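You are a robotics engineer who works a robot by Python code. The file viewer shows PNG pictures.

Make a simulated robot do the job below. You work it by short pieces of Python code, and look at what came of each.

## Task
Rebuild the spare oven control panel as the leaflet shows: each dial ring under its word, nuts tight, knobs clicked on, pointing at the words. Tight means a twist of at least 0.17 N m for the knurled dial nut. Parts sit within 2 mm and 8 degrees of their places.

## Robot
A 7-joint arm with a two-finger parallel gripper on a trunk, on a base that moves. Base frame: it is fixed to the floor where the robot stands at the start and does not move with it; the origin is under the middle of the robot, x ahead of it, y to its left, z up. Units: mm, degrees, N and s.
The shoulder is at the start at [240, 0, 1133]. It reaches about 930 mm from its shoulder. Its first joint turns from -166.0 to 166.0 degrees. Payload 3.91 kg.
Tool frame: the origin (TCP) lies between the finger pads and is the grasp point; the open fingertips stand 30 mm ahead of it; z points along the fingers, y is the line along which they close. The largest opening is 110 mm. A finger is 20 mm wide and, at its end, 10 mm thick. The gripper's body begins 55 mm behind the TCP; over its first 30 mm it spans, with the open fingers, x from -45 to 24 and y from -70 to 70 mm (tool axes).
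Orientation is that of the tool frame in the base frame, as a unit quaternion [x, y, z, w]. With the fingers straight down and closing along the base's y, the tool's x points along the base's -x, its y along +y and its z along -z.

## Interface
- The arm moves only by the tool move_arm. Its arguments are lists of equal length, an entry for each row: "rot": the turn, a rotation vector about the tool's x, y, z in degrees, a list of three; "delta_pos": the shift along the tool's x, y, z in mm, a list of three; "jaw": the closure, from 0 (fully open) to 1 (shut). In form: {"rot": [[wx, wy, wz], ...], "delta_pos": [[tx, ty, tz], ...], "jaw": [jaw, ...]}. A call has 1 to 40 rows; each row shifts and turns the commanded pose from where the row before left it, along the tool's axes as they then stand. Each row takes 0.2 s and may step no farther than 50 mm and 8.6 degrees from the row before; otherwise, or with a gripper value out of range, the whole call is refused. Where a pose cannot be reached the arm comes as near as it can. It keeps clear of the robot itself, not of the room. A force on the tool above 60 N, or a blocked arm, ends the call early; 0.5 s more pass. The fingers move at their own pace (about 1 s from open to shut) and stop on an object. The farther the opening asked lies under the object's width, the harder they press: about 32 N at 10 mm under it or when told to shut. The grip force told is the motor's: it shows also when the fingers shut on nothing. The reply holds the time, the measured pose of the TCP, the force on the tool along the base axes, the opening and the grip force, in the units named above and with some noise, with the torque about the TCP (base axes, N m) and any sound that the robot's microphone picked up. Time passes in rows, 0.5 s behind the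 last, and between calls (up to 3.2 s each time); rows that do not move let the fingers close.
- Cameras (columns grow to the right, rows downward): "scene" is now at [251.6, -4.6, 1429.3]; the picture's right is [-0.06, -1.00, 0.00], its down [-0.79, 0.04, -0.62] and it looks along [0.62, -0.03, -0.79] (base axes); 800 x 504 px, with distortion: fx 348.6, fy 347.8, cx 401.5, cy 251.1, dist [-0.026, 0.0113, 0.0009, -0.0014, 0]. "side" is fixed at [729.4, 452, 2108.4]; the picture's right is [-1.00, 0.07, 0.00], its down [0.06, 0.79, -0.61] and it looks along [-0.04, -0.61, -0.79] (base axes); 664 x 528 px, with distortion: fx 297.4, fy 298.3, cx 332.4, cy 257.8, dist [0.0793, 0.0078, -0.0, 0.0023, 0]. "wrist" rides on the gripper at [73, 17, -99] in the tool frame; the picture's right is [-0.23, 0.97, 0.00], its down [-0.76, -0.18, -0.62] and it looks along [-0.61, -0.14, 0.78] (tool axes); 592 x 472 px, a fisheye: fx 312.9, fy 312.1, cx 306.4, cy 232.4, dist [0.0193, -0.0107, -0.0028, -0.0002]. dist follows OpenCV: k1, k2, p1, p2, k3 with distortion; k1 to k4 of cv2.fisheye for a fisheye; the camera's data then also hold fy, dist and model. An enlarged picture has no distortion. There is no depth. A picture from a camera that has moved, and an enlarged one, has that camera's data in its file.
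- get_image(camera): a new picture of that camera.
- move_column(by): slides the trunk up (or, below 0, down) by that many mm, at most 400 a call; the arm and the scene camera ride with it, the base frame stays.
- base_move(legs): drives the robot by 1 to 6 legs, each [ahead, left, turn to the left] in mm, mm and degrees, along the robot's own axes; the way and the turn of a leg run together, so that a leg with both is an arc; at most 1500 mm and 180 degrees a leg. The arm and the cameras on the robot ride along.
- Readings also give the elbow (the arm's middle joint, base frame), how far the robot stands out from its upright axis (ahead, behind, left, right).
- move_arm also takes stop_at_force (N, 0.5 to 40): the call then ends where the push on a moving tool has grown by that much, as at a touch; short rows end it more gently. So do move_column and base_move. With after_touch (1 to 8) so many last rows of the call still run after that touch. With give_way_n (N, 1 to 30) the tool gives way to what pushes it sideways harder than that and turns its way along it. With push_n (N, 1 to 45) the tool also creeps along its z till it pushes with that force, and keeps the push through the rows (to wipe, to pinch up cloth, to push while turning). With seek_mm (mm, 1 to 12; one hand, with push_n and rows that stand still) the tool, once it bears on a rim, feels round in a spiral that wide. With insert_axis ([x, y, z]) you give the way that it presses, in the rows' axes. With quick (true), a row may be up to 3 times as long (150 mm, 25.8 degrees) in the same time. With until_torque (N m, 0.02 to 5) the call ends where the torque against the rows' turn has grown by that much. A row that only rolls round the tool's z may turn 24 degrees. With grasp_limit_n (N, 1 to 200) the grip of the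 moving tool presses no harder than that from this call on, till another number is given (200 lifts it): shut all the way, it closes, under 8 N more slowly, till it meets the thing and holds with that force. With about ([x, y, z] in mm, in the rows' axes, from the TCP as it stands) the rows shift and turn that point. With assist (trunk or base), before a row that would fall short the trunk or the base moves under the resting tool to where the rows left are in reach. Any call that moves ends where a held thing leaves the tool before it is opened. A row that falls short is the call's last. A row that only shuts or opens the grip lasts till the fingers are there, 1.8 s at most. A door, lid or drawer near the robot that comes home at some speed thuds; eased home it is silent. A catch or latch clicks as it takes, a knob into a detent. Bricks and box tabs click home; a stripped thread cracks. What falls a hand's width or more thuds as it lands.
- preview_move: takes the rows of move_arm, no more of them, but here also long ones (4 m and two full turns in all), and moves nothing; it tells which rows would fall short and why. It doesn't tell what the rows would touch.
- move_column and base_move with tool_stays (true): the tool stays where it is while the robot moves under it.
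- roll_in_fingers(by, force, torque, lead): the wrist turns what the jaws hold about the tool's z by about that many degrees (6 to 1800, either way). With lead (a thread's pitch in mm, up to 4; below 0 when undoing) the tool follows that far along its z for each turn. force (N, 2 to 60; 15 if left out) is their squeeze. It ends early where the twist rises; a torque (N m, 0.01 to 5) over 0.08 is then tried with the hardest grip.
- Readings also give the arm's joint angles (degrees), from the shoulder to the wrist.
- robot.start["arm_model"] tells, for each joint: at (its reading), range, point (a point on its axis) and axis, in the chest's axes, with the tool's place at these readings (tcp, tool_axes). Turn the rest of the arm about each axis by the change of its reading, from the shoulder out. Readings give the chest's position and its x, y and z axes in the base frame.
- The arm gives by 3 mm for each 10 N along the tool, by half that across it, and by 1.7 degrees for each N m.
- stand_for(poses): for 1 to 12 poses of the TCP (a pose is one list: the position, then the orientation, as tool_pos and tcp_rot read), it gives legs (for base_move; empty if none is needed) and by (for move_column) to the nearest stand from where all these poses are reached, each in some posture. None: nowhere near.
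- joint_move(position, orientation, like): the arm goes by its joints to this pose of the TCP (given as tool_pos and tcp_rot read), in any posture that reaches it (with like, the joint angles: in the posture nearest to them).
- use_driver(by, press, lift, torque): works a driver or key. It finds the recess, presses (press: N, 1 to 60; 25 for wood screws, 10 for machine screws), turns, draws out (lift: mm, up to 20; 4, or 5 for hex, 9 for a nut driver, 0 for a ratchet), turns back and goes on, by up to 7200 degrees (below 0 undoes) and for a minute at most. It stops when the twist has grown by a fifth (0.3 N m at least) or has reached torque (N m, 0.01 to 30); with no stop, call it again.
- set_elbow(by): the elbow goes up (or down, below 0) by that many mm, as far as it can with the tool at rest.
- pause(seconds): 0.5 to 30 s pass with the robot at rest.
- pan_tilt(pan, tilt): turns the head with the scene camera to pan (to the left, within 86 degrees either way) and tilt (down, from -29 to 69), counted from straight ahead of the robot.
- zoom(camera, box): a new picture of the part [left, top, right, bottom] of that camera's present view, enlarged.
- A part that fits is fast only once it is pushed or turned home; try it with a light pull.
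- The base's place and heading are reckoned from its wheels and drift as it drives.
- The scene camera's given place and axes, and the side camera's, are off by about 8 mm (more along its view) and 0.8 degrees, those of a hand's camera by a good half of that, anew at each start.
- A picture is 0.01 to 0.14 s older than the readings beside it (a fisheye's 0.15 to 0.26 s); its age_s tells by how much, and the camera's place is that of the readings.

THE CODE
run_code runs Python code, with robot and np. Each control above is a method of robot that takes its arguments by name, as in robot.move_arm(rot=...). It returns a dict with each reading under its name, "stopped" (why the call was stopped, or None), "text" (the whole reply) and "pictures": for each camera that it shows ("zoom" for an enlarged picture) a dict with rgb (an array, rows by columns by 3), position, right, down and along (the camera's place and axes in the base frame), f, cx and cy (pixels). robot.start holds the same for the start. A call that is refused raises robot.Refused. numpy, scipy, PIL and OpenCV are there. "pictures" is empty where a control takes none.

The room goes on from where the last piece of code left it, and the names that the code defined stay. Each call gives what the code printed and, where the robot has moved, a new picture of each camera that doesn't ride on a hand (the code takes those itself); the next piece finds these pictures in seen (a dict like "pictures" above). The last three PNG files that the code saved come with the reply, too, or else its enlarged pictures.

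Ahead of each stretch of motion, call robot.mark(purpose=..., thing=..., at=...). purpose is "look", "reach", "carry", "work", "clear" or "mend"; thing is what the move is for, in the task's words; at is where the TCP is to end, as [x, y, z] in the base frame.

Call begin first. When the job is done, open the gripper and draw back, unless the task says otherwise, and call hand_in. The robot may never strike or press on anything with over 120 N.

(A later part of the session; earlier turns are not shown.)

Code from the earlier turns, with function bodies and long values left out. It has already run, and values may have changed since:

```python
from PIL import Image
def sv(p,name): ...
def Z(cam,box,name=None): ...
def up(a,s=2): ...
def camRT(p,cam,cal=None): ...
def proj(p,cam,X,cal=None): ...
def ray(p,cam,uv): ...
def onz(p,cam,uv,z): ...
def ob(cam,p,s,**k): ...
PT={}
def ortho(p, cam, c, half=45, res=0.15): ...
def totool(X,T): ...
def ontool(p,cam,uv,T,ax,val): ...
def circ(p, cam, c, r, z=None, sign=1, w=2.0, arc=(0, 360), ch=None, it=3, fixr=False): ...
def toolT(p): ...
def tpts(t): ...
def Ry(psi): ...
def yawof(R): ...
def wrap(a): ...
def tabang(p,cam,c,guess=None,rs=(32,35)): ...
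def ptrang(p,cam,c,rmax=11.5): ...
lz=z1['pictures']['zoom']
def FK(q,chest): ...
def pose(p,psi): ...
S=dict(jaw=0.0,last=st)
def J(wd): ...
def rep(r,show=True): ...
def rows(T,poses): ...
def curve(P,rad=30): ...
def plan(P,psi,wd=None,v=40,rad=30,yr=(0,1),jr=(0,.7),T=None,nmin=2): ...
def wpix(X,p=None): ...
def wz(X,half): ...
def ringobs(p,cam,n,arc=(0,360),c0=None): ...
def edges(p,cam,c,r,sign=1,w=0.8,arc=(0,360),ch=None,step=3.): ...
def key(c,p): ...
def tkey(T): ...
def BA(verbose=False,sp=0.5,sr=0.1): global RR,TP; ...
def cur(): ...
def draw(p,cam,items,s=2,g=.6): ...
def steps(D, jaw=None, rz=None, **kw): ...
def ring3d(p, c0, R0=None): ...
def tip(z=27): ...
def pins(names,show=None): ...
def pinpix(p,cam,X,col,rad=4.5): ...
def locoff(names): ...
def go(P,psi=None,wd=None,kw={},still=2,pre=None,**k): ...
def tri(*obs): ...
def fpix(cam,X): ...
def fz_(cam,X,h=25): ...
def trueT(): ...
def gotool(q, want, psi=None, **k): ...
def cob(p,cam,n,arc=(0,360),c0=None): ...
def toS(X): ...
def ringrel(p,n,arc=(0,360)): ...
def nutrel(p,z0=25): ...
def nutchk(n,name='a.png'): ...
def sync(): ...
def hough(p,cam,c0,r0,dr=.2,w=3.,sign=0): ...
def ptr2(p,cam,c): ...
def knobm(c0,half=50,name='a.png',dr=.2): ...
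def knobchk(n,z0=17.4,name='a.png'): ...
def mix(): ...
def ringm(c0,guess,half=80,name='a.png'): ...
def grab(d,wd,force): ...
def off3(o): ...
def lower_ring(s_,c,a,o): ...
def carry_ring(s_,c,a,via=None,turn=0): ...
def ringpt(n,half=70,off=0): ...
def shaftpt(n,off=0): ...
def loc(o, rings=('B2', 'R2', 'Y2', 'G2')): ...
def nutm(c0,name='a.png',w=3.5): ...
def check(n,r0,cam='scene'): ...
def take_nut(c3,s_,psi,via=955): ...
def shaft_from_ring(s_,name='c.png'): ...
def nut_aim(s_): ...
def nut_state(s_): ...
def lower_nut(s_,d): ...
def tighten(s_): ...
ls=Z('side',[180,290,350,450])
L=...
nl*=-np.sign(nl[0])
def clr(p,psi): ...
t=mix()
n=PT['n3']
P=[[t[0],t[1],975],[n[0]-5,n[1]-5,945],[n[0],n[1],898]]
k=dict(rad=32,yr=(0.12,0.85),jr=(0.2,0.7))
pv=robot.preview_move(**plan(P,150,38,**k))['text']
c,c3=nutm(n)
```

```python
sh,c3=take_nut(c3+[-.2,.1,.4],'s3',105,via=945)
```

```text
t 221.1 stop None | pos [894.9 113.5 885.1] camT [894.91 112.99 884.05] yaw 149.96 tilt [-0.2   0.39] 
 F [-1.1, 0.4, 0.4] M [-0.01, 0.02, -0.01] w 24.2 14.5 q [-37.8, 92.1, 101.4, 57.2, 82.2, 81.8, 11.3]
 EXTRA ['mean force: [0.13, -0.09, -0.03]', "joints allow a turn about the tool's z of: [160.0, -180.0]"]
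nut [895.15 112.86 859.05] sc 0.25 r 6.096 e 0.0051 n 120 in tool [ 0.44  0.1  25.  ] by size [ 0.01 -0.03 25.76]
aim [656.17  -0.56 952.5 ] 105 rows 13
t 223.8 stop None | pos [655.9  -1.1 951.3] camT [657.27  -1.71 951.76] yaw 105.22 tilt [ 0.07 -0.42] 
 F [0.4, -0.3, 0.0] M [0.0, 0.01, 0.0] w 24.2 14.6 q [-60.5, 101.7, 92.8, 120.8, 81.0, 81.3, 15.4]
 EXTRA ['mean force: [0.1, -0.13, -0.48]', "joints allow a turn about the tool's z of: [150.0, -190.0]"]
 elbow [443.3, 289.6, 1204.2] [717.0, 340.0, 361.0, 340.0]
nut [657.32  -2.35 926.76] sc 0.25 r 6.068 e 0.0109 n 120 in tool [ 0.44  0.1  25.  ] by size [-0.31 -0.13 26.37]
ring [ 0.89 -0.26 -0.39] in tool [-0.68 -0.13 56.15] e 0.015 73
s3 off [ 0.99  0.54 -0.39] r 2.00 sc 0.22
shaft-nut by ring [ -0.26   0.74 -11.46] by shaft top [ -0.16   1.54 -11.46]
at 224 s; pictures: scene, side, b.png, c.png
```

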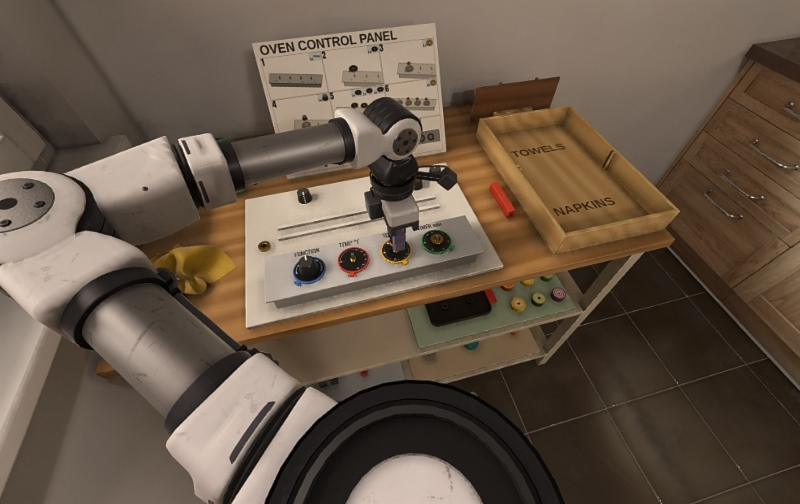

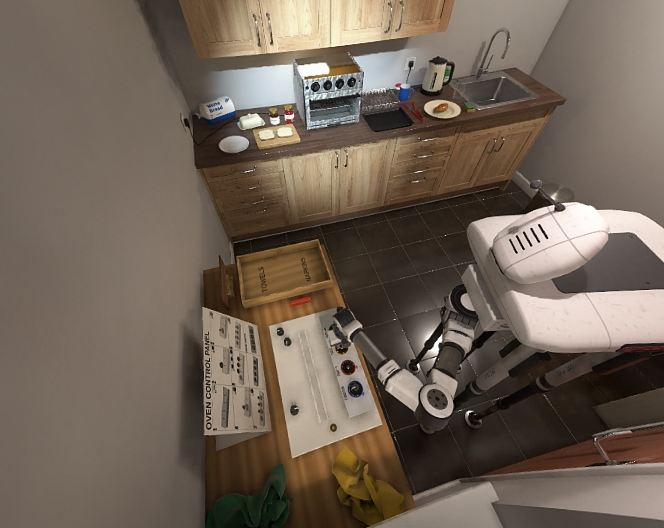

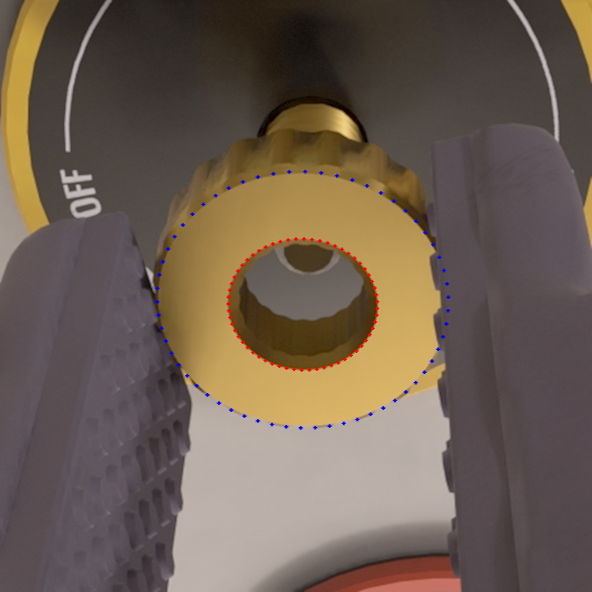

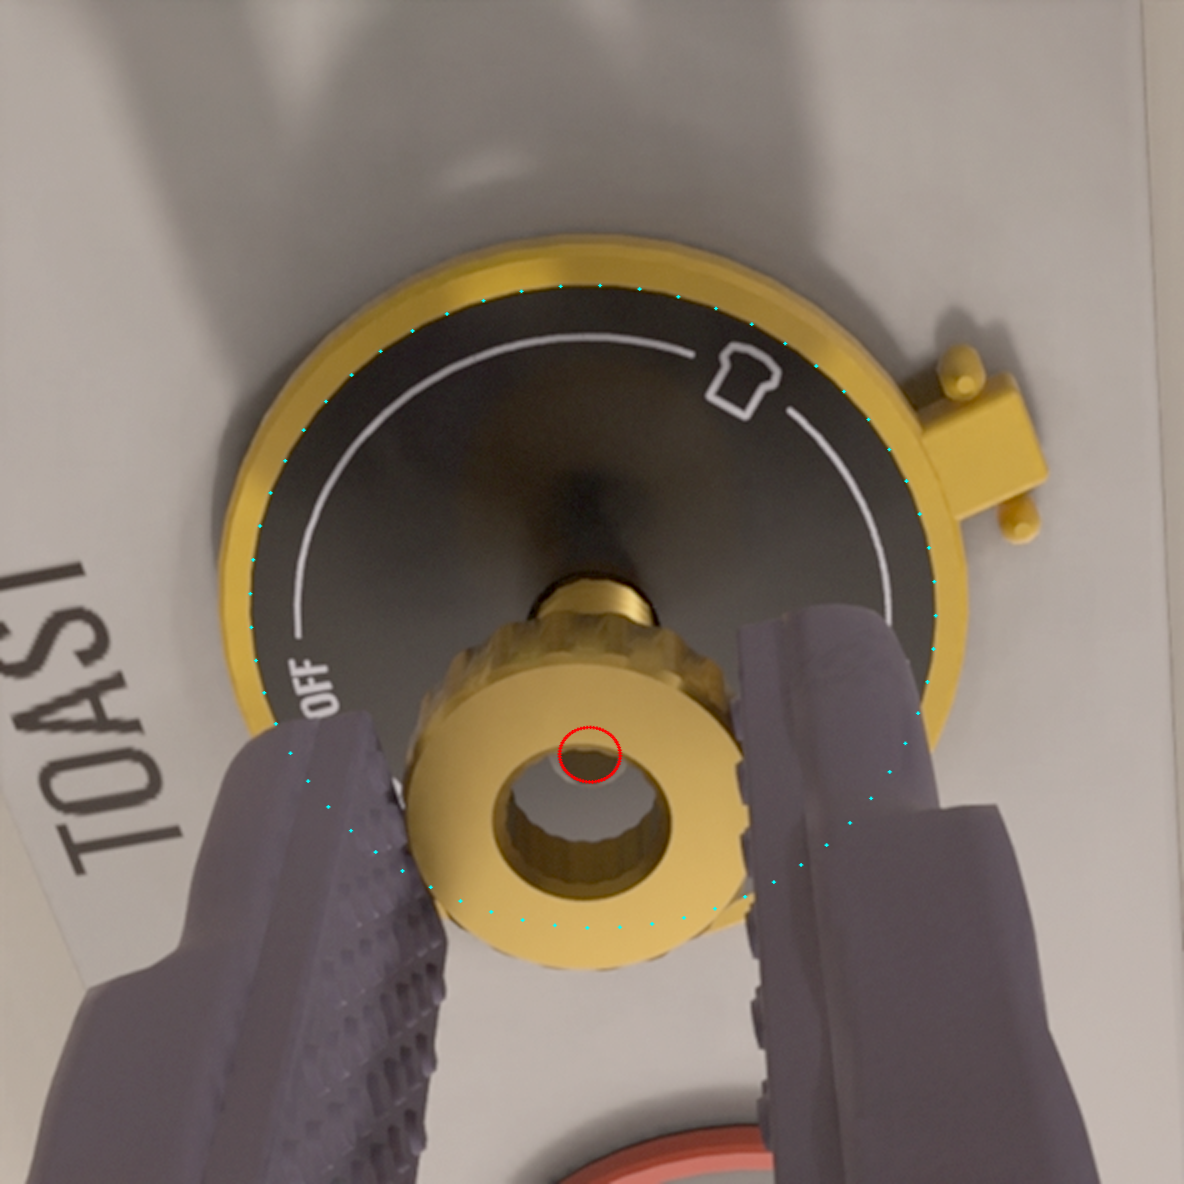

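```python
c3,cr=lower_nut('s3',np.array([-.25,.9,-11.9]))
q=totool(c3,S['T'])
if S['last']['stopped'] and 10.8<c3[2]-cr[2]<12.8 and np.linalg.norm(q[:2])<1.1:
    c3,cr=tighten('s3')
```

```text
to go 18.300000000000004
t 226.4 stop stopped in row 11: the force on the tool changed by as much as was asked; the commanded pose now lies on the row's line, as far along as the tool got | pos [655.3   0.3 934. ] camT [656.16  -0.41 933.96] yaw 105.22 tilt [-0.   -0.41] 
 F [-0.5, -0.4, 0.4] M [-0.01, 0.01, -0.01] w 24.1 15.5 q [-60.4, 100.6, 94.8, 121.1, 83.1, 80.0, 15.2]
 EXTRA ["joints allow a turn about the tool's z of: [150.0, -190.0]", "stopped in row 11: the force on the tool changed by as much as was asked; the commanded pose now lies on the row's line, as far along as the tool got"]
nut [656.22  -1.43 908.97] sc 0.25 r 6.076 e 0.0068 n 113 in tool [ 0.83  0.16 25.01] by size [ 0.18 -0.04 26.2 ]
ring [-0.04  0.03 -0.26] in tool [ 0.49 -0.08 38.23] e 0.015 85
nut - ring [-0.12  0.39 12.03] shaft in tool [-0.01 -0.01 19.9 ]
t 282.4 stop the twist at the wrist rose to the torque asked for | pos [655.4  -1.  927.8] camT [655.69  -0.76 928.58] yaw 145.37 tilt [0.4  0.13] 
 F [0.1, -0.9, 1.3] M [0.03, 0.01, 0.0] w 37.2 0.1 q [-58.9, 108.6, 100.4, 121.4, 79.4, 71.6, -24.5]
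 EXTRA ['mean force: [0.06, 0.07, 0.46]', 'fingers rolled: 1096.0', 'strokes: 10', 'stopped: the twist at the wrist rose to the torque asked for']
[447.4, 274.7, 1241.1] [139.9, -1.5, 1130.7]
psi 145.3691863639317
nut [656.28  -1.05 903.58] sc 0.22 r 6.104 e 0.0043 n 92 in tool [ 0.54  0.05 25.  ] by size [ 0.21 -0.06 25.61]
ring [-0.36  0.06 -0.7 ] in tool [ 0.34  0.29 33.28] e 0.015 78
nut - ring [0.03 0.34 7.67] shaft in tool [-0.08 -0.2  14.96]
at 282 s; pictures: scene, side, b.png, a.png
```

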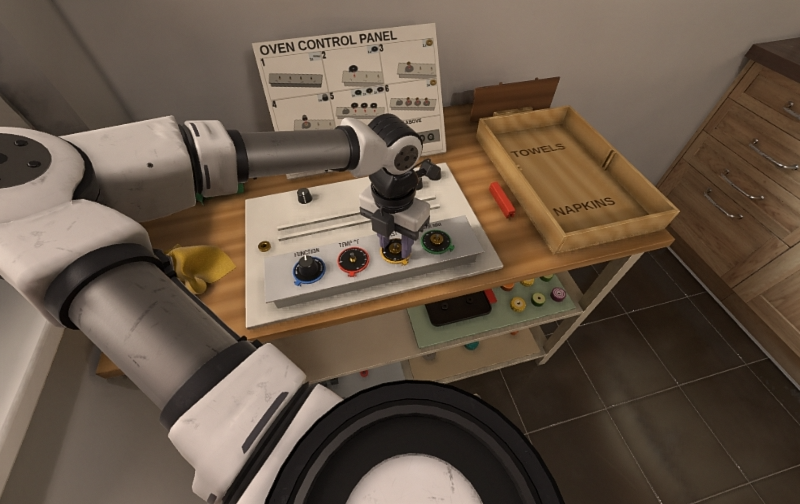

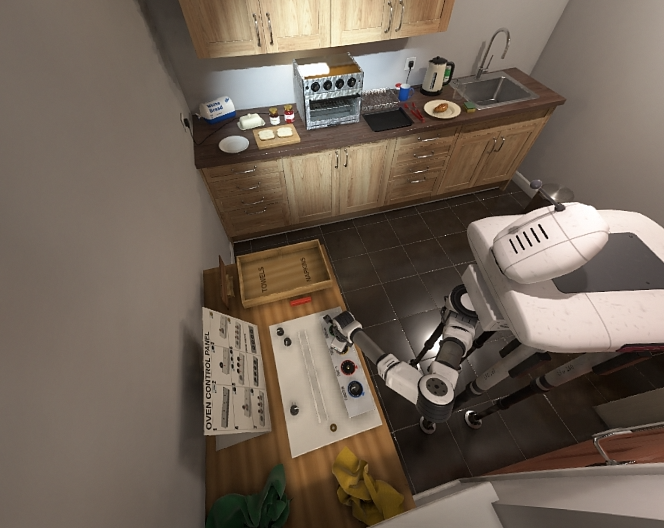

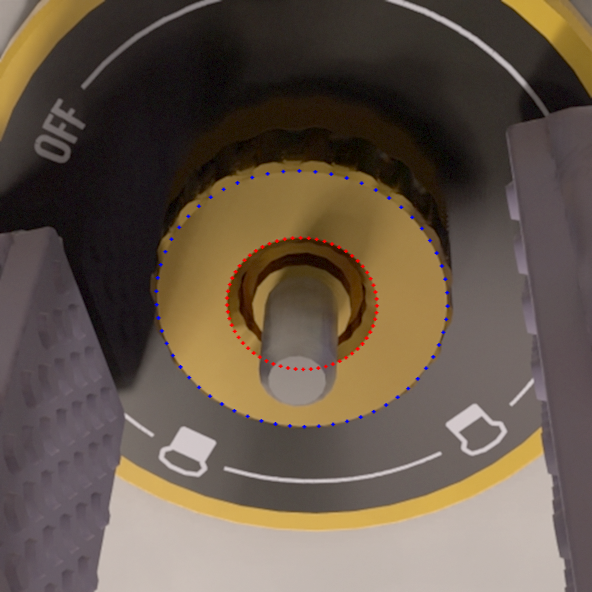

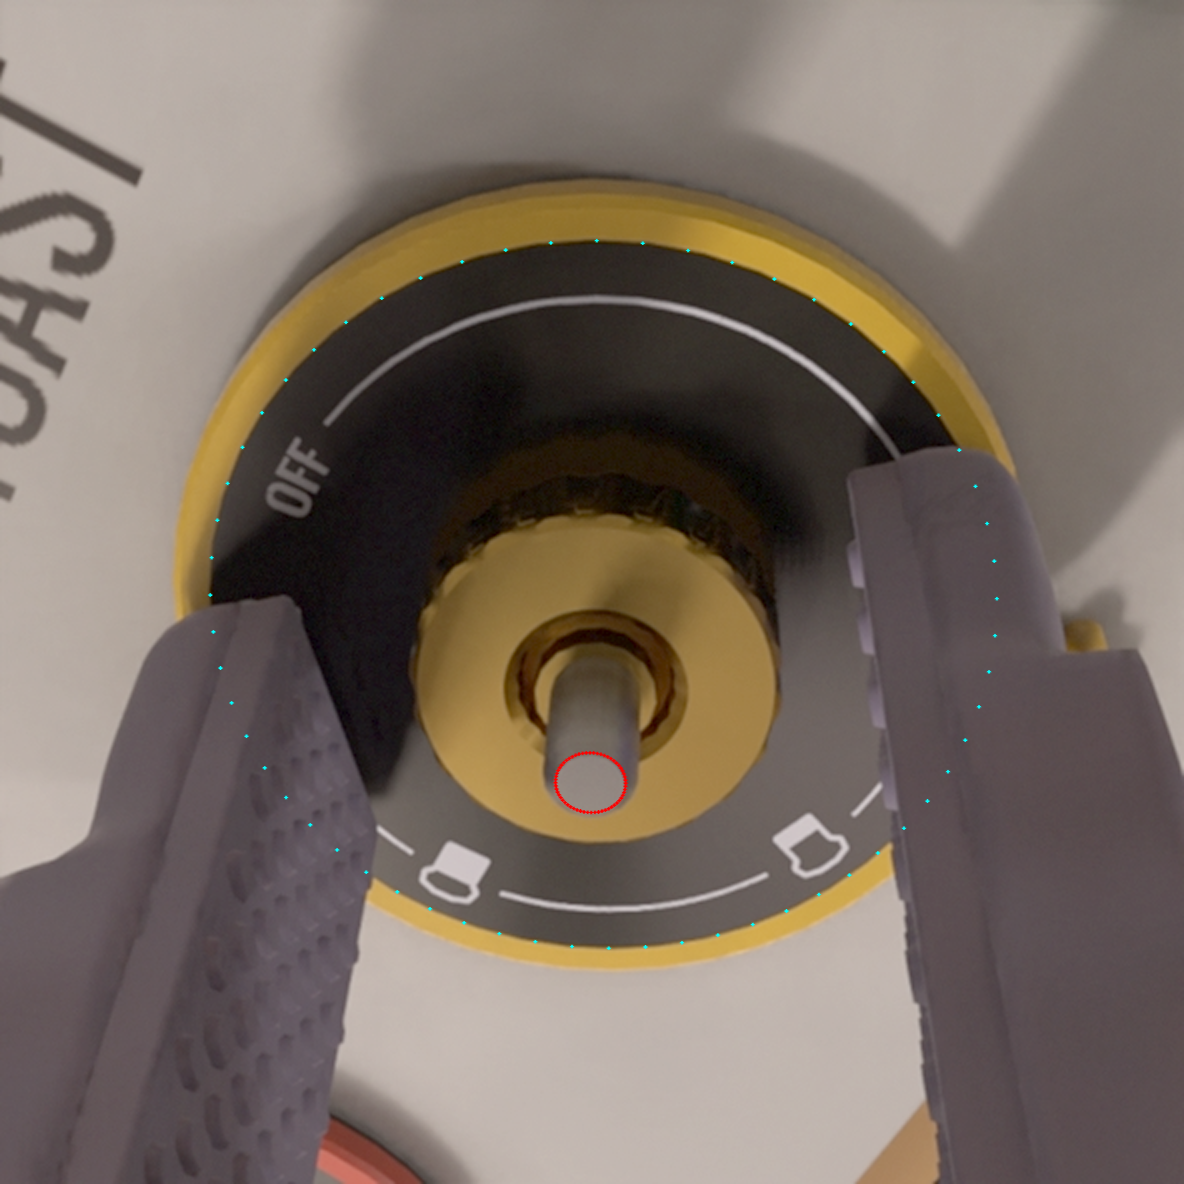

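```python
PT['Y2']=np.r_[PT['s3'][:2]+[.05,-.42],896.]
ok,p=check('n2',6.13); assert ok
t=mix(); n=PT['n2']; P=[[t[0],t[1],978],[n[0],n[1],958],[n[0],n[1],898]]; k=dict(rad=35,yr=(0.12,0.85),jr=(0.2,0.7))
pv=robot.preview_move(**plan(P,140,38,**k))['text']; assert 'every row' in pv, pv
robot.mark(purpose='reach',thing='knurled dial nut',at=[n[0],n[1],884])
go(P,140,38,**k)
c,c3=nutm(n)
```

```text
check n2 0.2 [0.  0.4 0. ]
aim [712.04 270.77 898.  ] 140 rows 14
t 285.3 stop None | pos [710.3 270.9 898. ] camT [709.54 271.12 897.27] yaw 140.56 tilt [0.1  0.05] 
 F [-0.3, 0.4, 0.3] M [0.01, 0.0, 0.01] w 37.2 0.0 q [-75.7, 97.7, 101.5, 93.8, 83.0, 78.1, 22.9]
 EXTRA ['mean force: [0.16, 0.05, -0.2]', "joints allow a turn about the tool's z of: [140.0, -210.0]"]
 elbow [360.8, 339.6, 1173.3] [779.0, 340.0, 403.0, 340.0]
nut [711.62 270.71 858.97] sc 0.25 r 6.088 e 0.0039 n 110 in tool [ 1.83 -0.94 38.31] by size [ 1.33 -1.1  39.33]
at 285 s; pictures: scene, side, a.png
```

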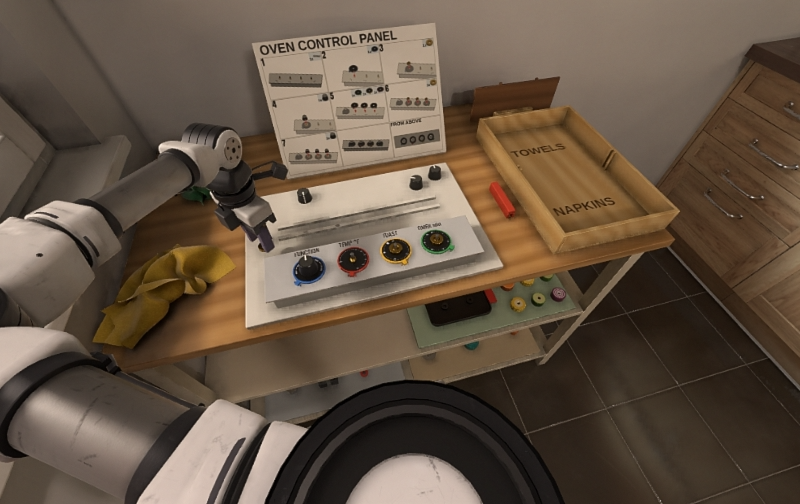

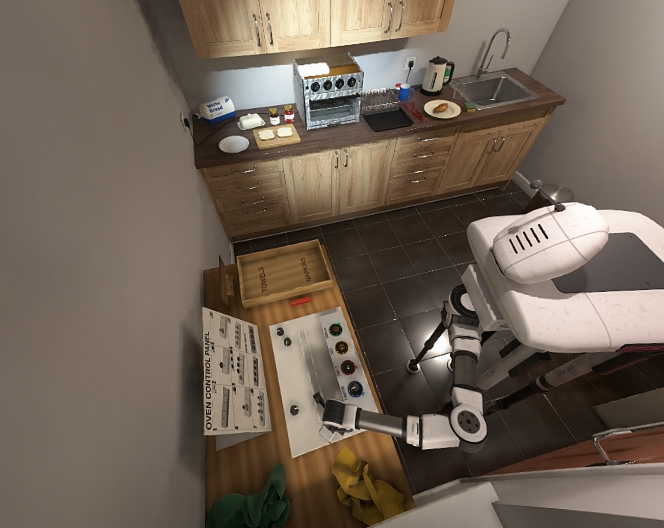

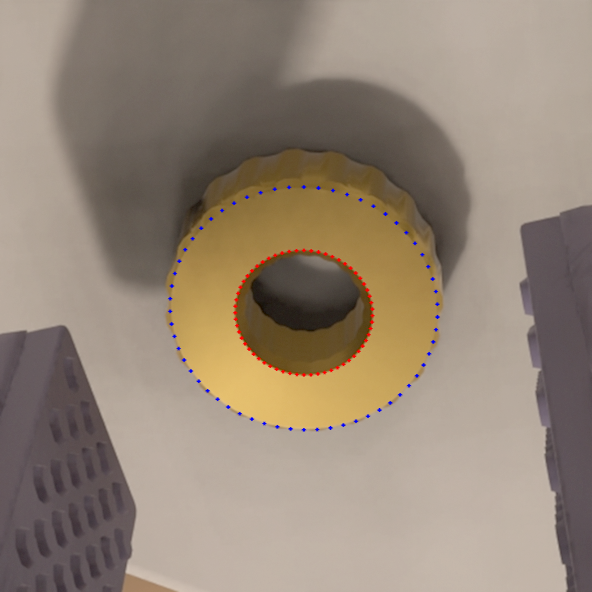

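```python
sh,c3=take_nut(c3+[-.2,0,.3],'s2',110,via=975)
```

```text
t 287.9 stop None | pos [712.1 271.5 882.7] camT [711.78 270.33 882.76] yaw 140.48 tilt [0.07 0.02] 
 F [0.1, 0.0, -0.1] M [-0.02, 0.02, -0.01] w 24.1 15.2 q [-75.2, 96.6, 102.6, 93.3, 84.0, 77.1, 23.0]
 EXTRA ['mean force: [0.1, 0.08, -0.26]', "joints allow a turn about the tool's z of: [140.0, -210.0]"]
nut [711.74 270.53 857.76] sc 0.25 r 6.146 e 0.0047 n 118 in tool [-0.18 -0.11 25.  ] by size [-0.03 -0.06 24.73]
aim [638.08  79.27 952.5 ] 110 rows 12
t 290.4 stop None | pos [637.   80.2 951.6] camT [637.23  78.59 951.54] yaw 109.77 tilt [ 0.04 -0.2 ] 
 F [0.0, -0.4, -0.4] M [0.01, -0.03, -0.05] w 24.1 15.2 q [-73.1, 104.1, 93.4, 123.0, 79.7, 79.3, 21.7]
 EXTRA ['mean force: [0.06, -0.06, -1.07]', "joints allow a turn about the tool's z of: [150.0, -190.0]"]
 elbow [374.8, 324.2, 1215.8] [697.0, 340.0, 400.0, 340.0]
nut [637.29  78.7  926.54] sc 0.25 r 6.137 e 0.0047 n 120 in tool [-0.18 -0.1  25.  ] by size [-0.13 -0.09 24.91]
ring [ 0.69 -0.94 -1.79] in tool [ 0.72 -1.78 57.33] e 0.016 75
s2 off [ 1.89 -0.04 -1.79] r 2.00 sc 0.11
shaft-nut by ring [  1.52  -0.28 -14.12] by shaft top [  2.72   0.62 -14.12]
at 290 s; pictures: scene, side, b.png, c.png
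```

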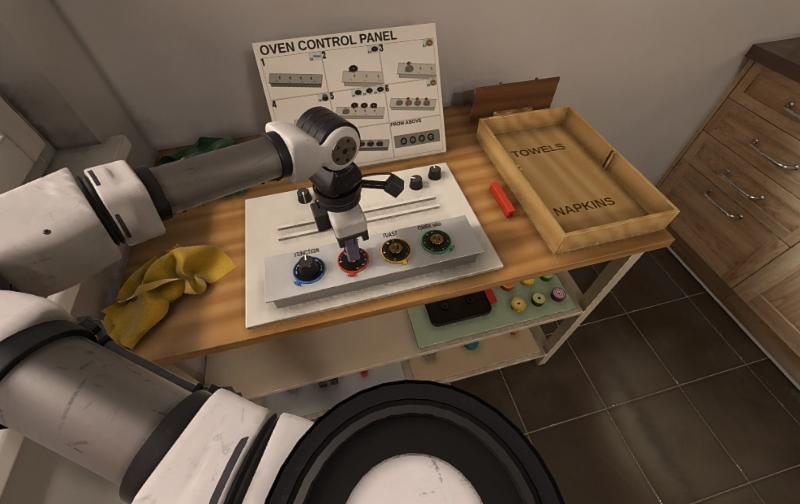

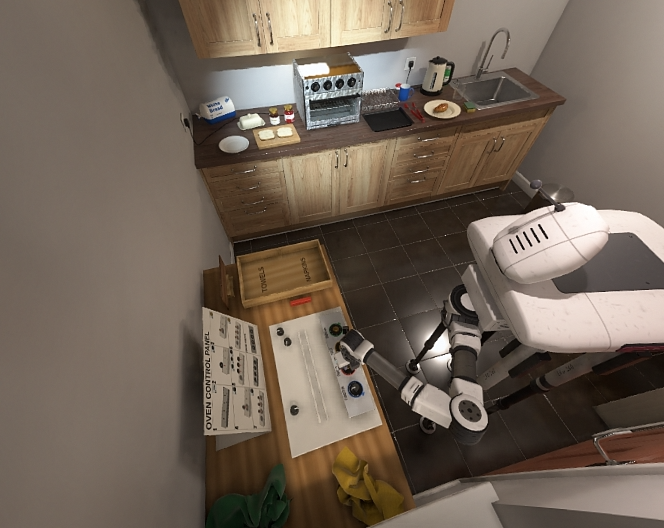

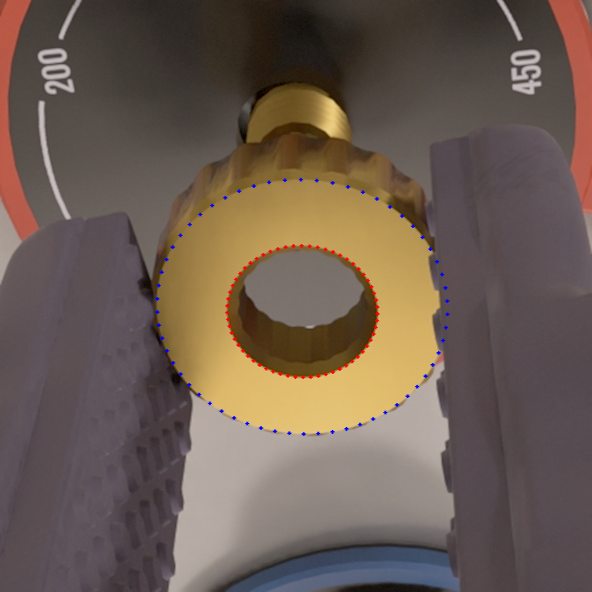

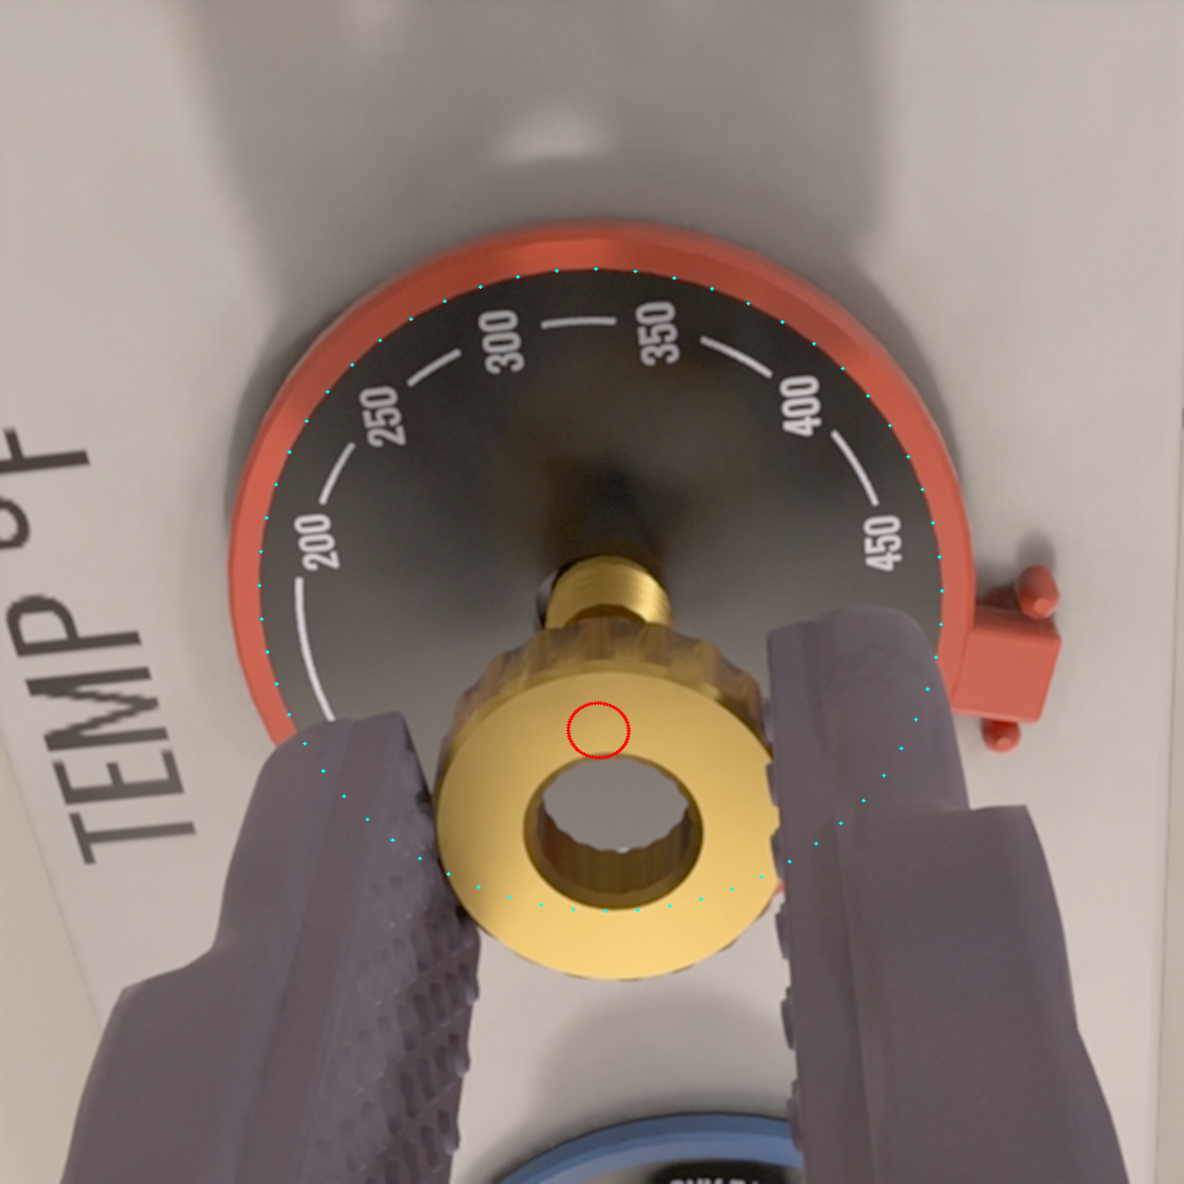

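```python
c3,cr=lower_nut('s2',np.array([1.1,-.4,-14.0]))
q=totool(c3,S['T'])
if S['last']['stopped'] and 10.8<c3[2]-cr[2]<12.8 and np.linalg.norm(q[:2])<1.1:
    c3,cr=tighten('s2')
```

```text
to go 20.4
t 292.9 stop stopped in row 10: the force on the tool changed by as much as was asked; the commanded pose now lies on the row's line, as far along as the tool got | pos [638.8  80.1 932.5] camT [638.07  79.02 931.83] yaw 109.89 tilt [-0.02 -0.29] 
 F [-0.2, 0.0, 0.5] M [0.01, 0.01, 0.02] w 24.0 15.2 q [-72.4, 102.8, 96.0, 122.9, 82.2, 77.9, 21.1]
 EXTRA ["joints allow a turn about the tool's z of: [150.0, -200.0]", "stopped in row 10: the force on the tool changed by as much as was asked; the commanded pose now lies on the row's line, as far along as the tool got"]
nut [638.14  78.97 906.84] sc 0.25 r 6.136 e 0.0058 n 105 in tool [-0.05 -0.1  25.  ] by size [-0.02 -0.09 24.94]
ring [ 0.37 -0.06 -1.08] in tool [-0.06 -0.88 36.91] e 0.014 85
nut - ring [-0.73 -0.25 11.97] shaft in tool [-0.17 -0.51 18.61]
t 352.3 stop None | pos [638.6  79.1 927.5] camT [637.25  77.65 926.37] yaw 112.12 tilt [ 0.12 -0.32] 
 F [0.5, -0.1, -0.5] M [0.01, 0.02, 0.0] w 37.3 0.1 q [-71.3, 108.5, 100.2, 123.0, 79.3, 71.4, 19.6]
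 EXTRA ['mean force: [-0.1, -0.13, 0.1]', 'fingers rolled: 1138.0', 'strokes: 10']
[382.8, 313.2, 1238.3] [139.9, -1.5, 1130.6]
psi 112.12448803559728
nut [637.08  78.54 901.37] sc 0.23 r 6.153 e 0.0035 n 96 in tool [-1.04 -0.19 24.99] by size [-0.81 -0.12 24.59]
ring [-0.7  -0.73 -1.56] in tool [-0.79 -0.85 31.92] e 0.015 79
nut - ring [-0.7  -0.21  7.33] shaft in tool [-0.88 -0.52 13.62]
at 352 s; pictures: scene, side, b.png, a.png
```

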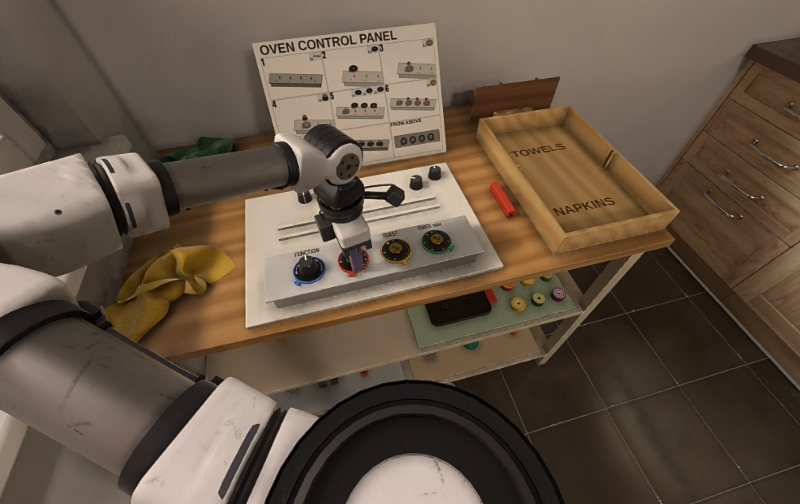

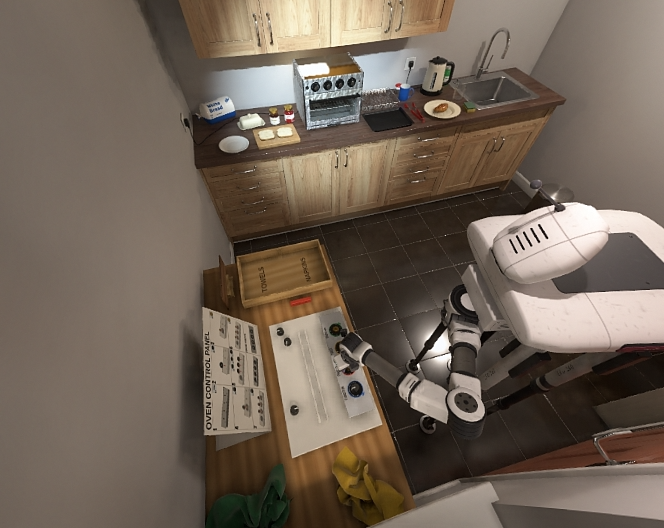

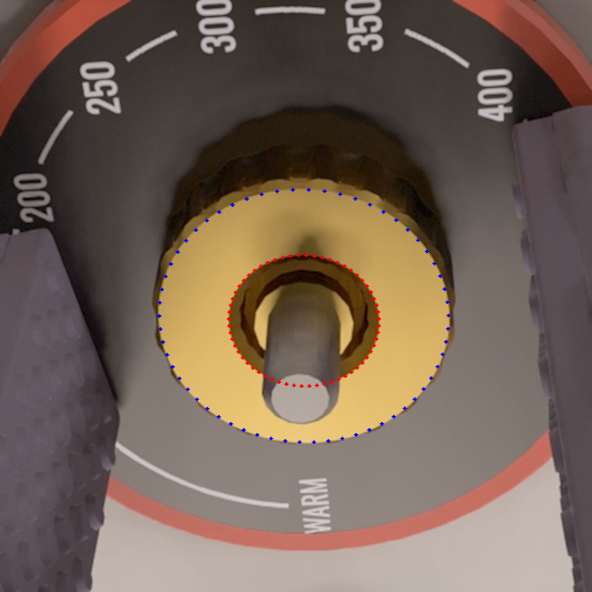

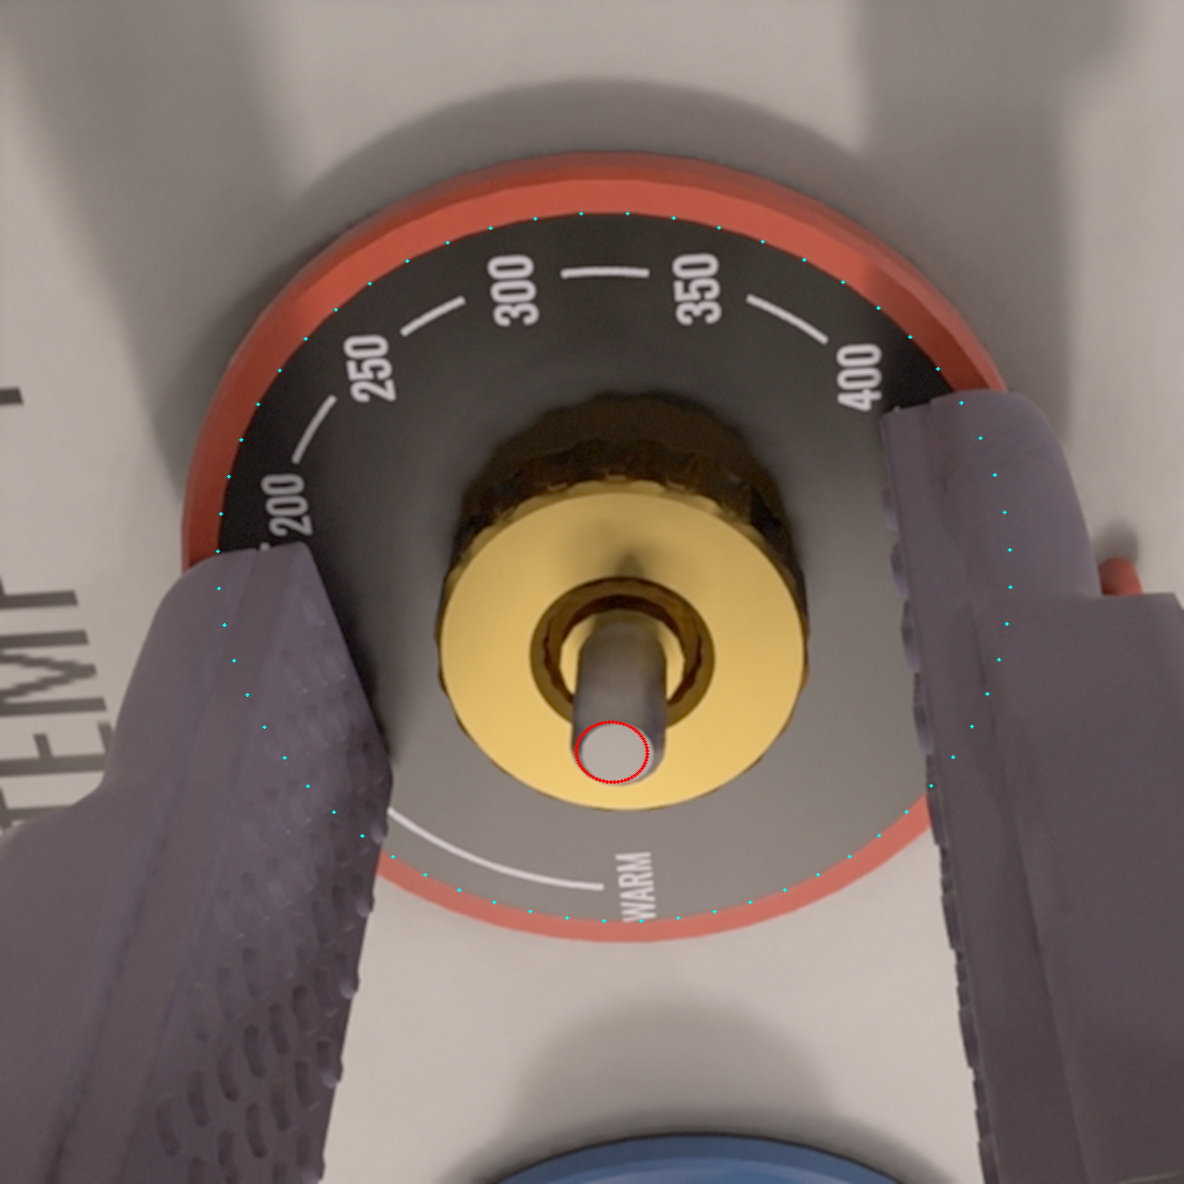

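```python
print(S['last']['text'])
r=robot.roll_in_fingers(by=150,force=15,torque=0.25,lead=1.5); rep(r); sync()
c3,cr=nut_state('s2')
```

```text
clock: 352.3
tool_pos: [638.6, 79.1, 927.5]
tcp_rot: [0.829, -0.559, 0.003, 0.002]
force: [0.5, -0.1, -0.5]
mean force: [-0.1, -0.13, 0.1]
ft_torque: [0.01, 0.02, 0.0]
grip_width: 37.3
grip_force: 0.1
joint angles: [-71.3, 108.5, 100.2, 123.0, 79.3, 71.4, 19.6]
elbow: [382.8, 313.2, 1238.3]
trunk travel left (down, up): [-646.0, 37.0]
robot x, y, heading: [0.2, -2.4, 0.2]
stands out: [699.0, 340.0, 392.0, 340.0]
chest position: [139.9, -1.5, 1130.6]
chest axes: [[1.0, 0.0, 0.0], [0.0, 1.0, 0.0], [0.0, 0.0, 1.0]]
head pan, tilt: [-3.2, 51.9]
fingers rolled: 1138.0
strokes: 10
t 364.4 stop None | pos [637.9  79.4 927.1] camT [637.94  79.08 927.51] yaw 81.90 tilt [0.39 0.02] 
 F [-0.4, -0.5, -0.6] M [0.04, 0.02, -0.06] w 38.3 0.1 q [-71.7, 106.4, 99.0, 123.2, 81.0, 73.5, 49.1]
 EXTRA ['mean force: [0.3, -0.09, 0.18]', 'fingers rolled: 150.0', 'strokes: 3']
psi 81.9016037202085
nut [638.45  79.46 902.51] sc 0.23 r 6.186 e 0.0043 n 101 in tool [-0.42 -0.28 25.  ] by size [ 0.19 -0.1  23.91]
ring [ 0.53 -0.04 -0.12] in tool [-0.25 -0.84 31.64] e 0.015 79
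nut - ring [-0.86 -0.33  7.72] shaft in tool [-0.28 -0.58 13.33]
at 364 s; pictures: scene, side, b.png, a.png
```

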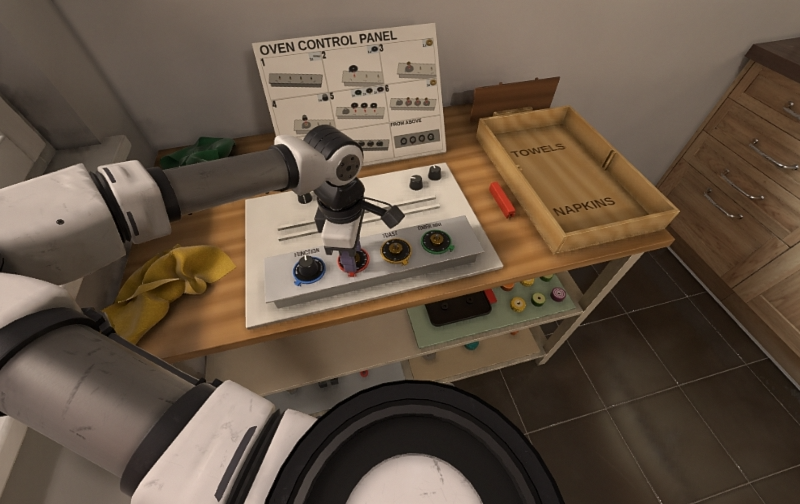

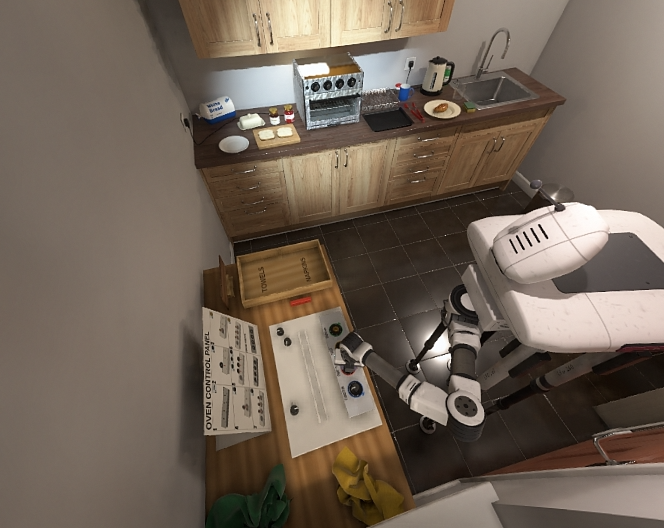

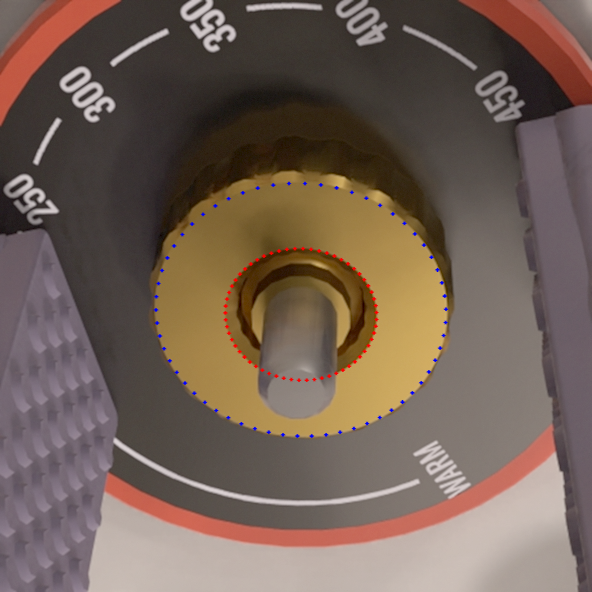

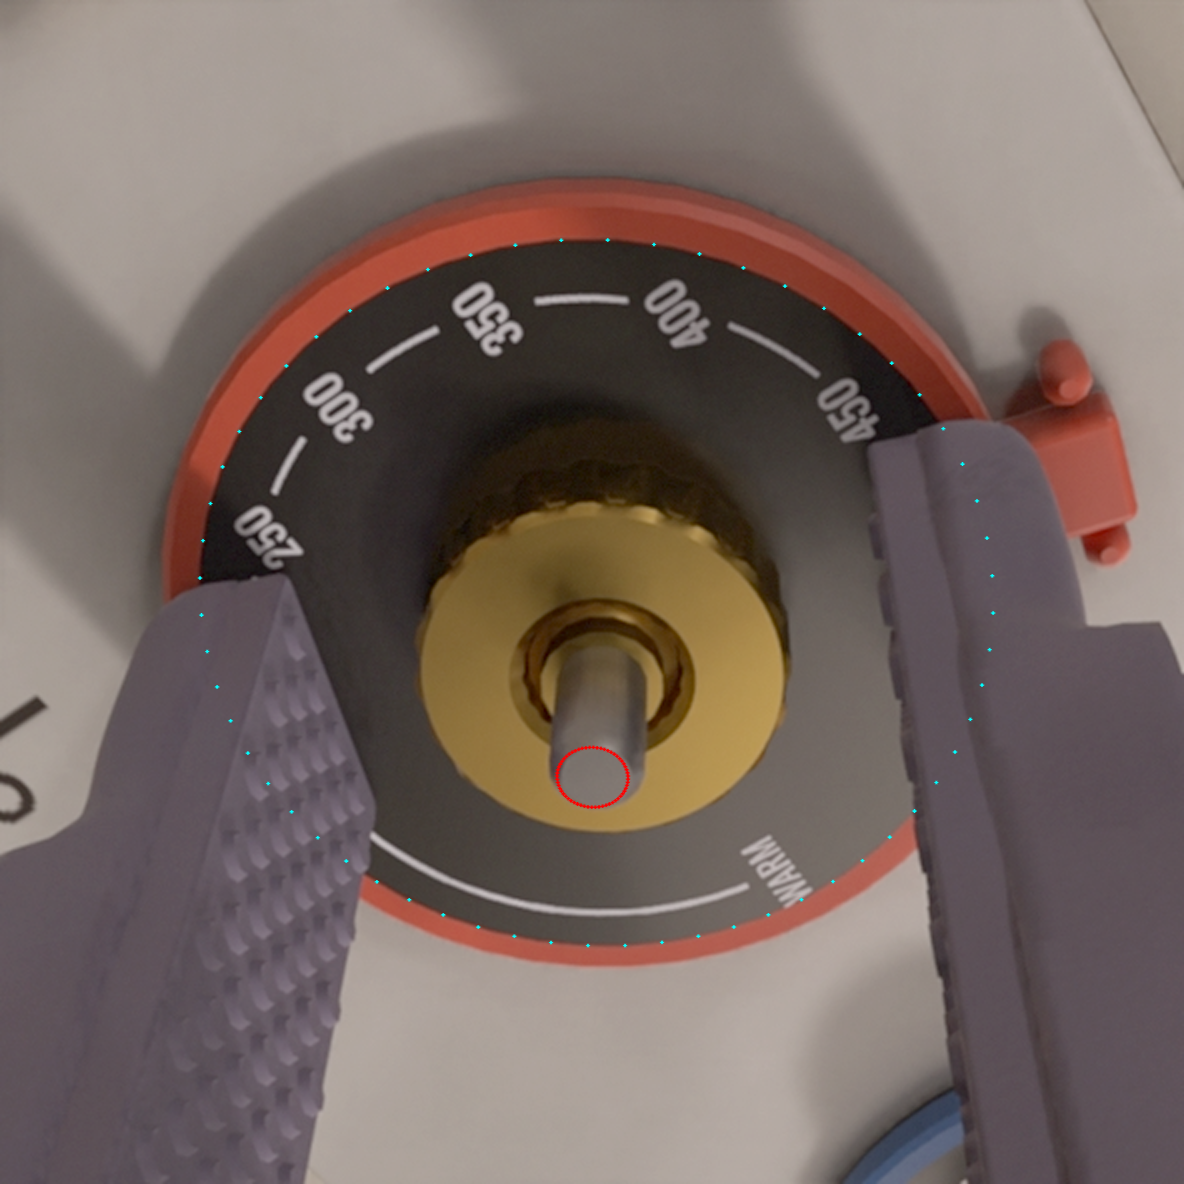

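```python
def nutflat(name):
    c,c3=nutm(tip(24),'b.png',2.5); p=wz(c3,45); return (255*(ortho(p,'wrist',c3,15,.05)/255.)**.6).astype(np.uint8)
N0=nutflat('x')
steps([[0,0,.5]]+[[0,0,0]]*3,jaw=J(10),grasp_limit_n=25)
steps([[0,0,0]]*16,rz=[-.4]*16,until_torque=0.22)
N1=nutflat('x'); Image.fromarray(np.hstack([N0,N1])).save('a.png')
```

```text
nut [638.22  78.88 903.51] sc 0.23 r 6.128 e 0.0049 n 100 in tool [ 0.19 -0.14 24.  ] by size [ 0.14 -0.15 24.09]
t 366.2 stop None | pos [637.2  79.5 928.4] camT [637.76  78.36 928.35] yaw 81.93 tilt [0.37 0.06] 
 F [-0.1, 0.2, 0.7] M [0.01, -0.08, -0.05] w 23.7 22.9 q [-71.7, 106.5, 98.9, 123.2, 80.9, 73.6, 49.2]
 EXTRA ['mean force: [0.17, -0.26, -0.12]', "joints allow a turn about the tool's z of: [120.0, -220.0]"]
t 369.9 stop None | pos [637.3  79.7 928.4] camT [638.08  78.85 928.19] yaw 76.17 tilt [ 0.18 -0.1 ] 
 F [-0.4, 0.2, 0.1] M [0.01, 0.0, 0.12] w 23.5 22.7 q [-71.7, 106.1, 98.7, 123.1, 81.0, 74.0, 54.9]
 EXTRA ["joints allow a turn about the tool's z of: [110.0, -230.0]"]
nut [637.86  77.92 904.19] sc 0.22 r 6.075 e 0.0045 n 94 in tool [ 0.94  0.08 24.  ] by size [ 0.28 -0.12 25.19]
at 370 s; pictures: scene, side, b.png, a.png
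```

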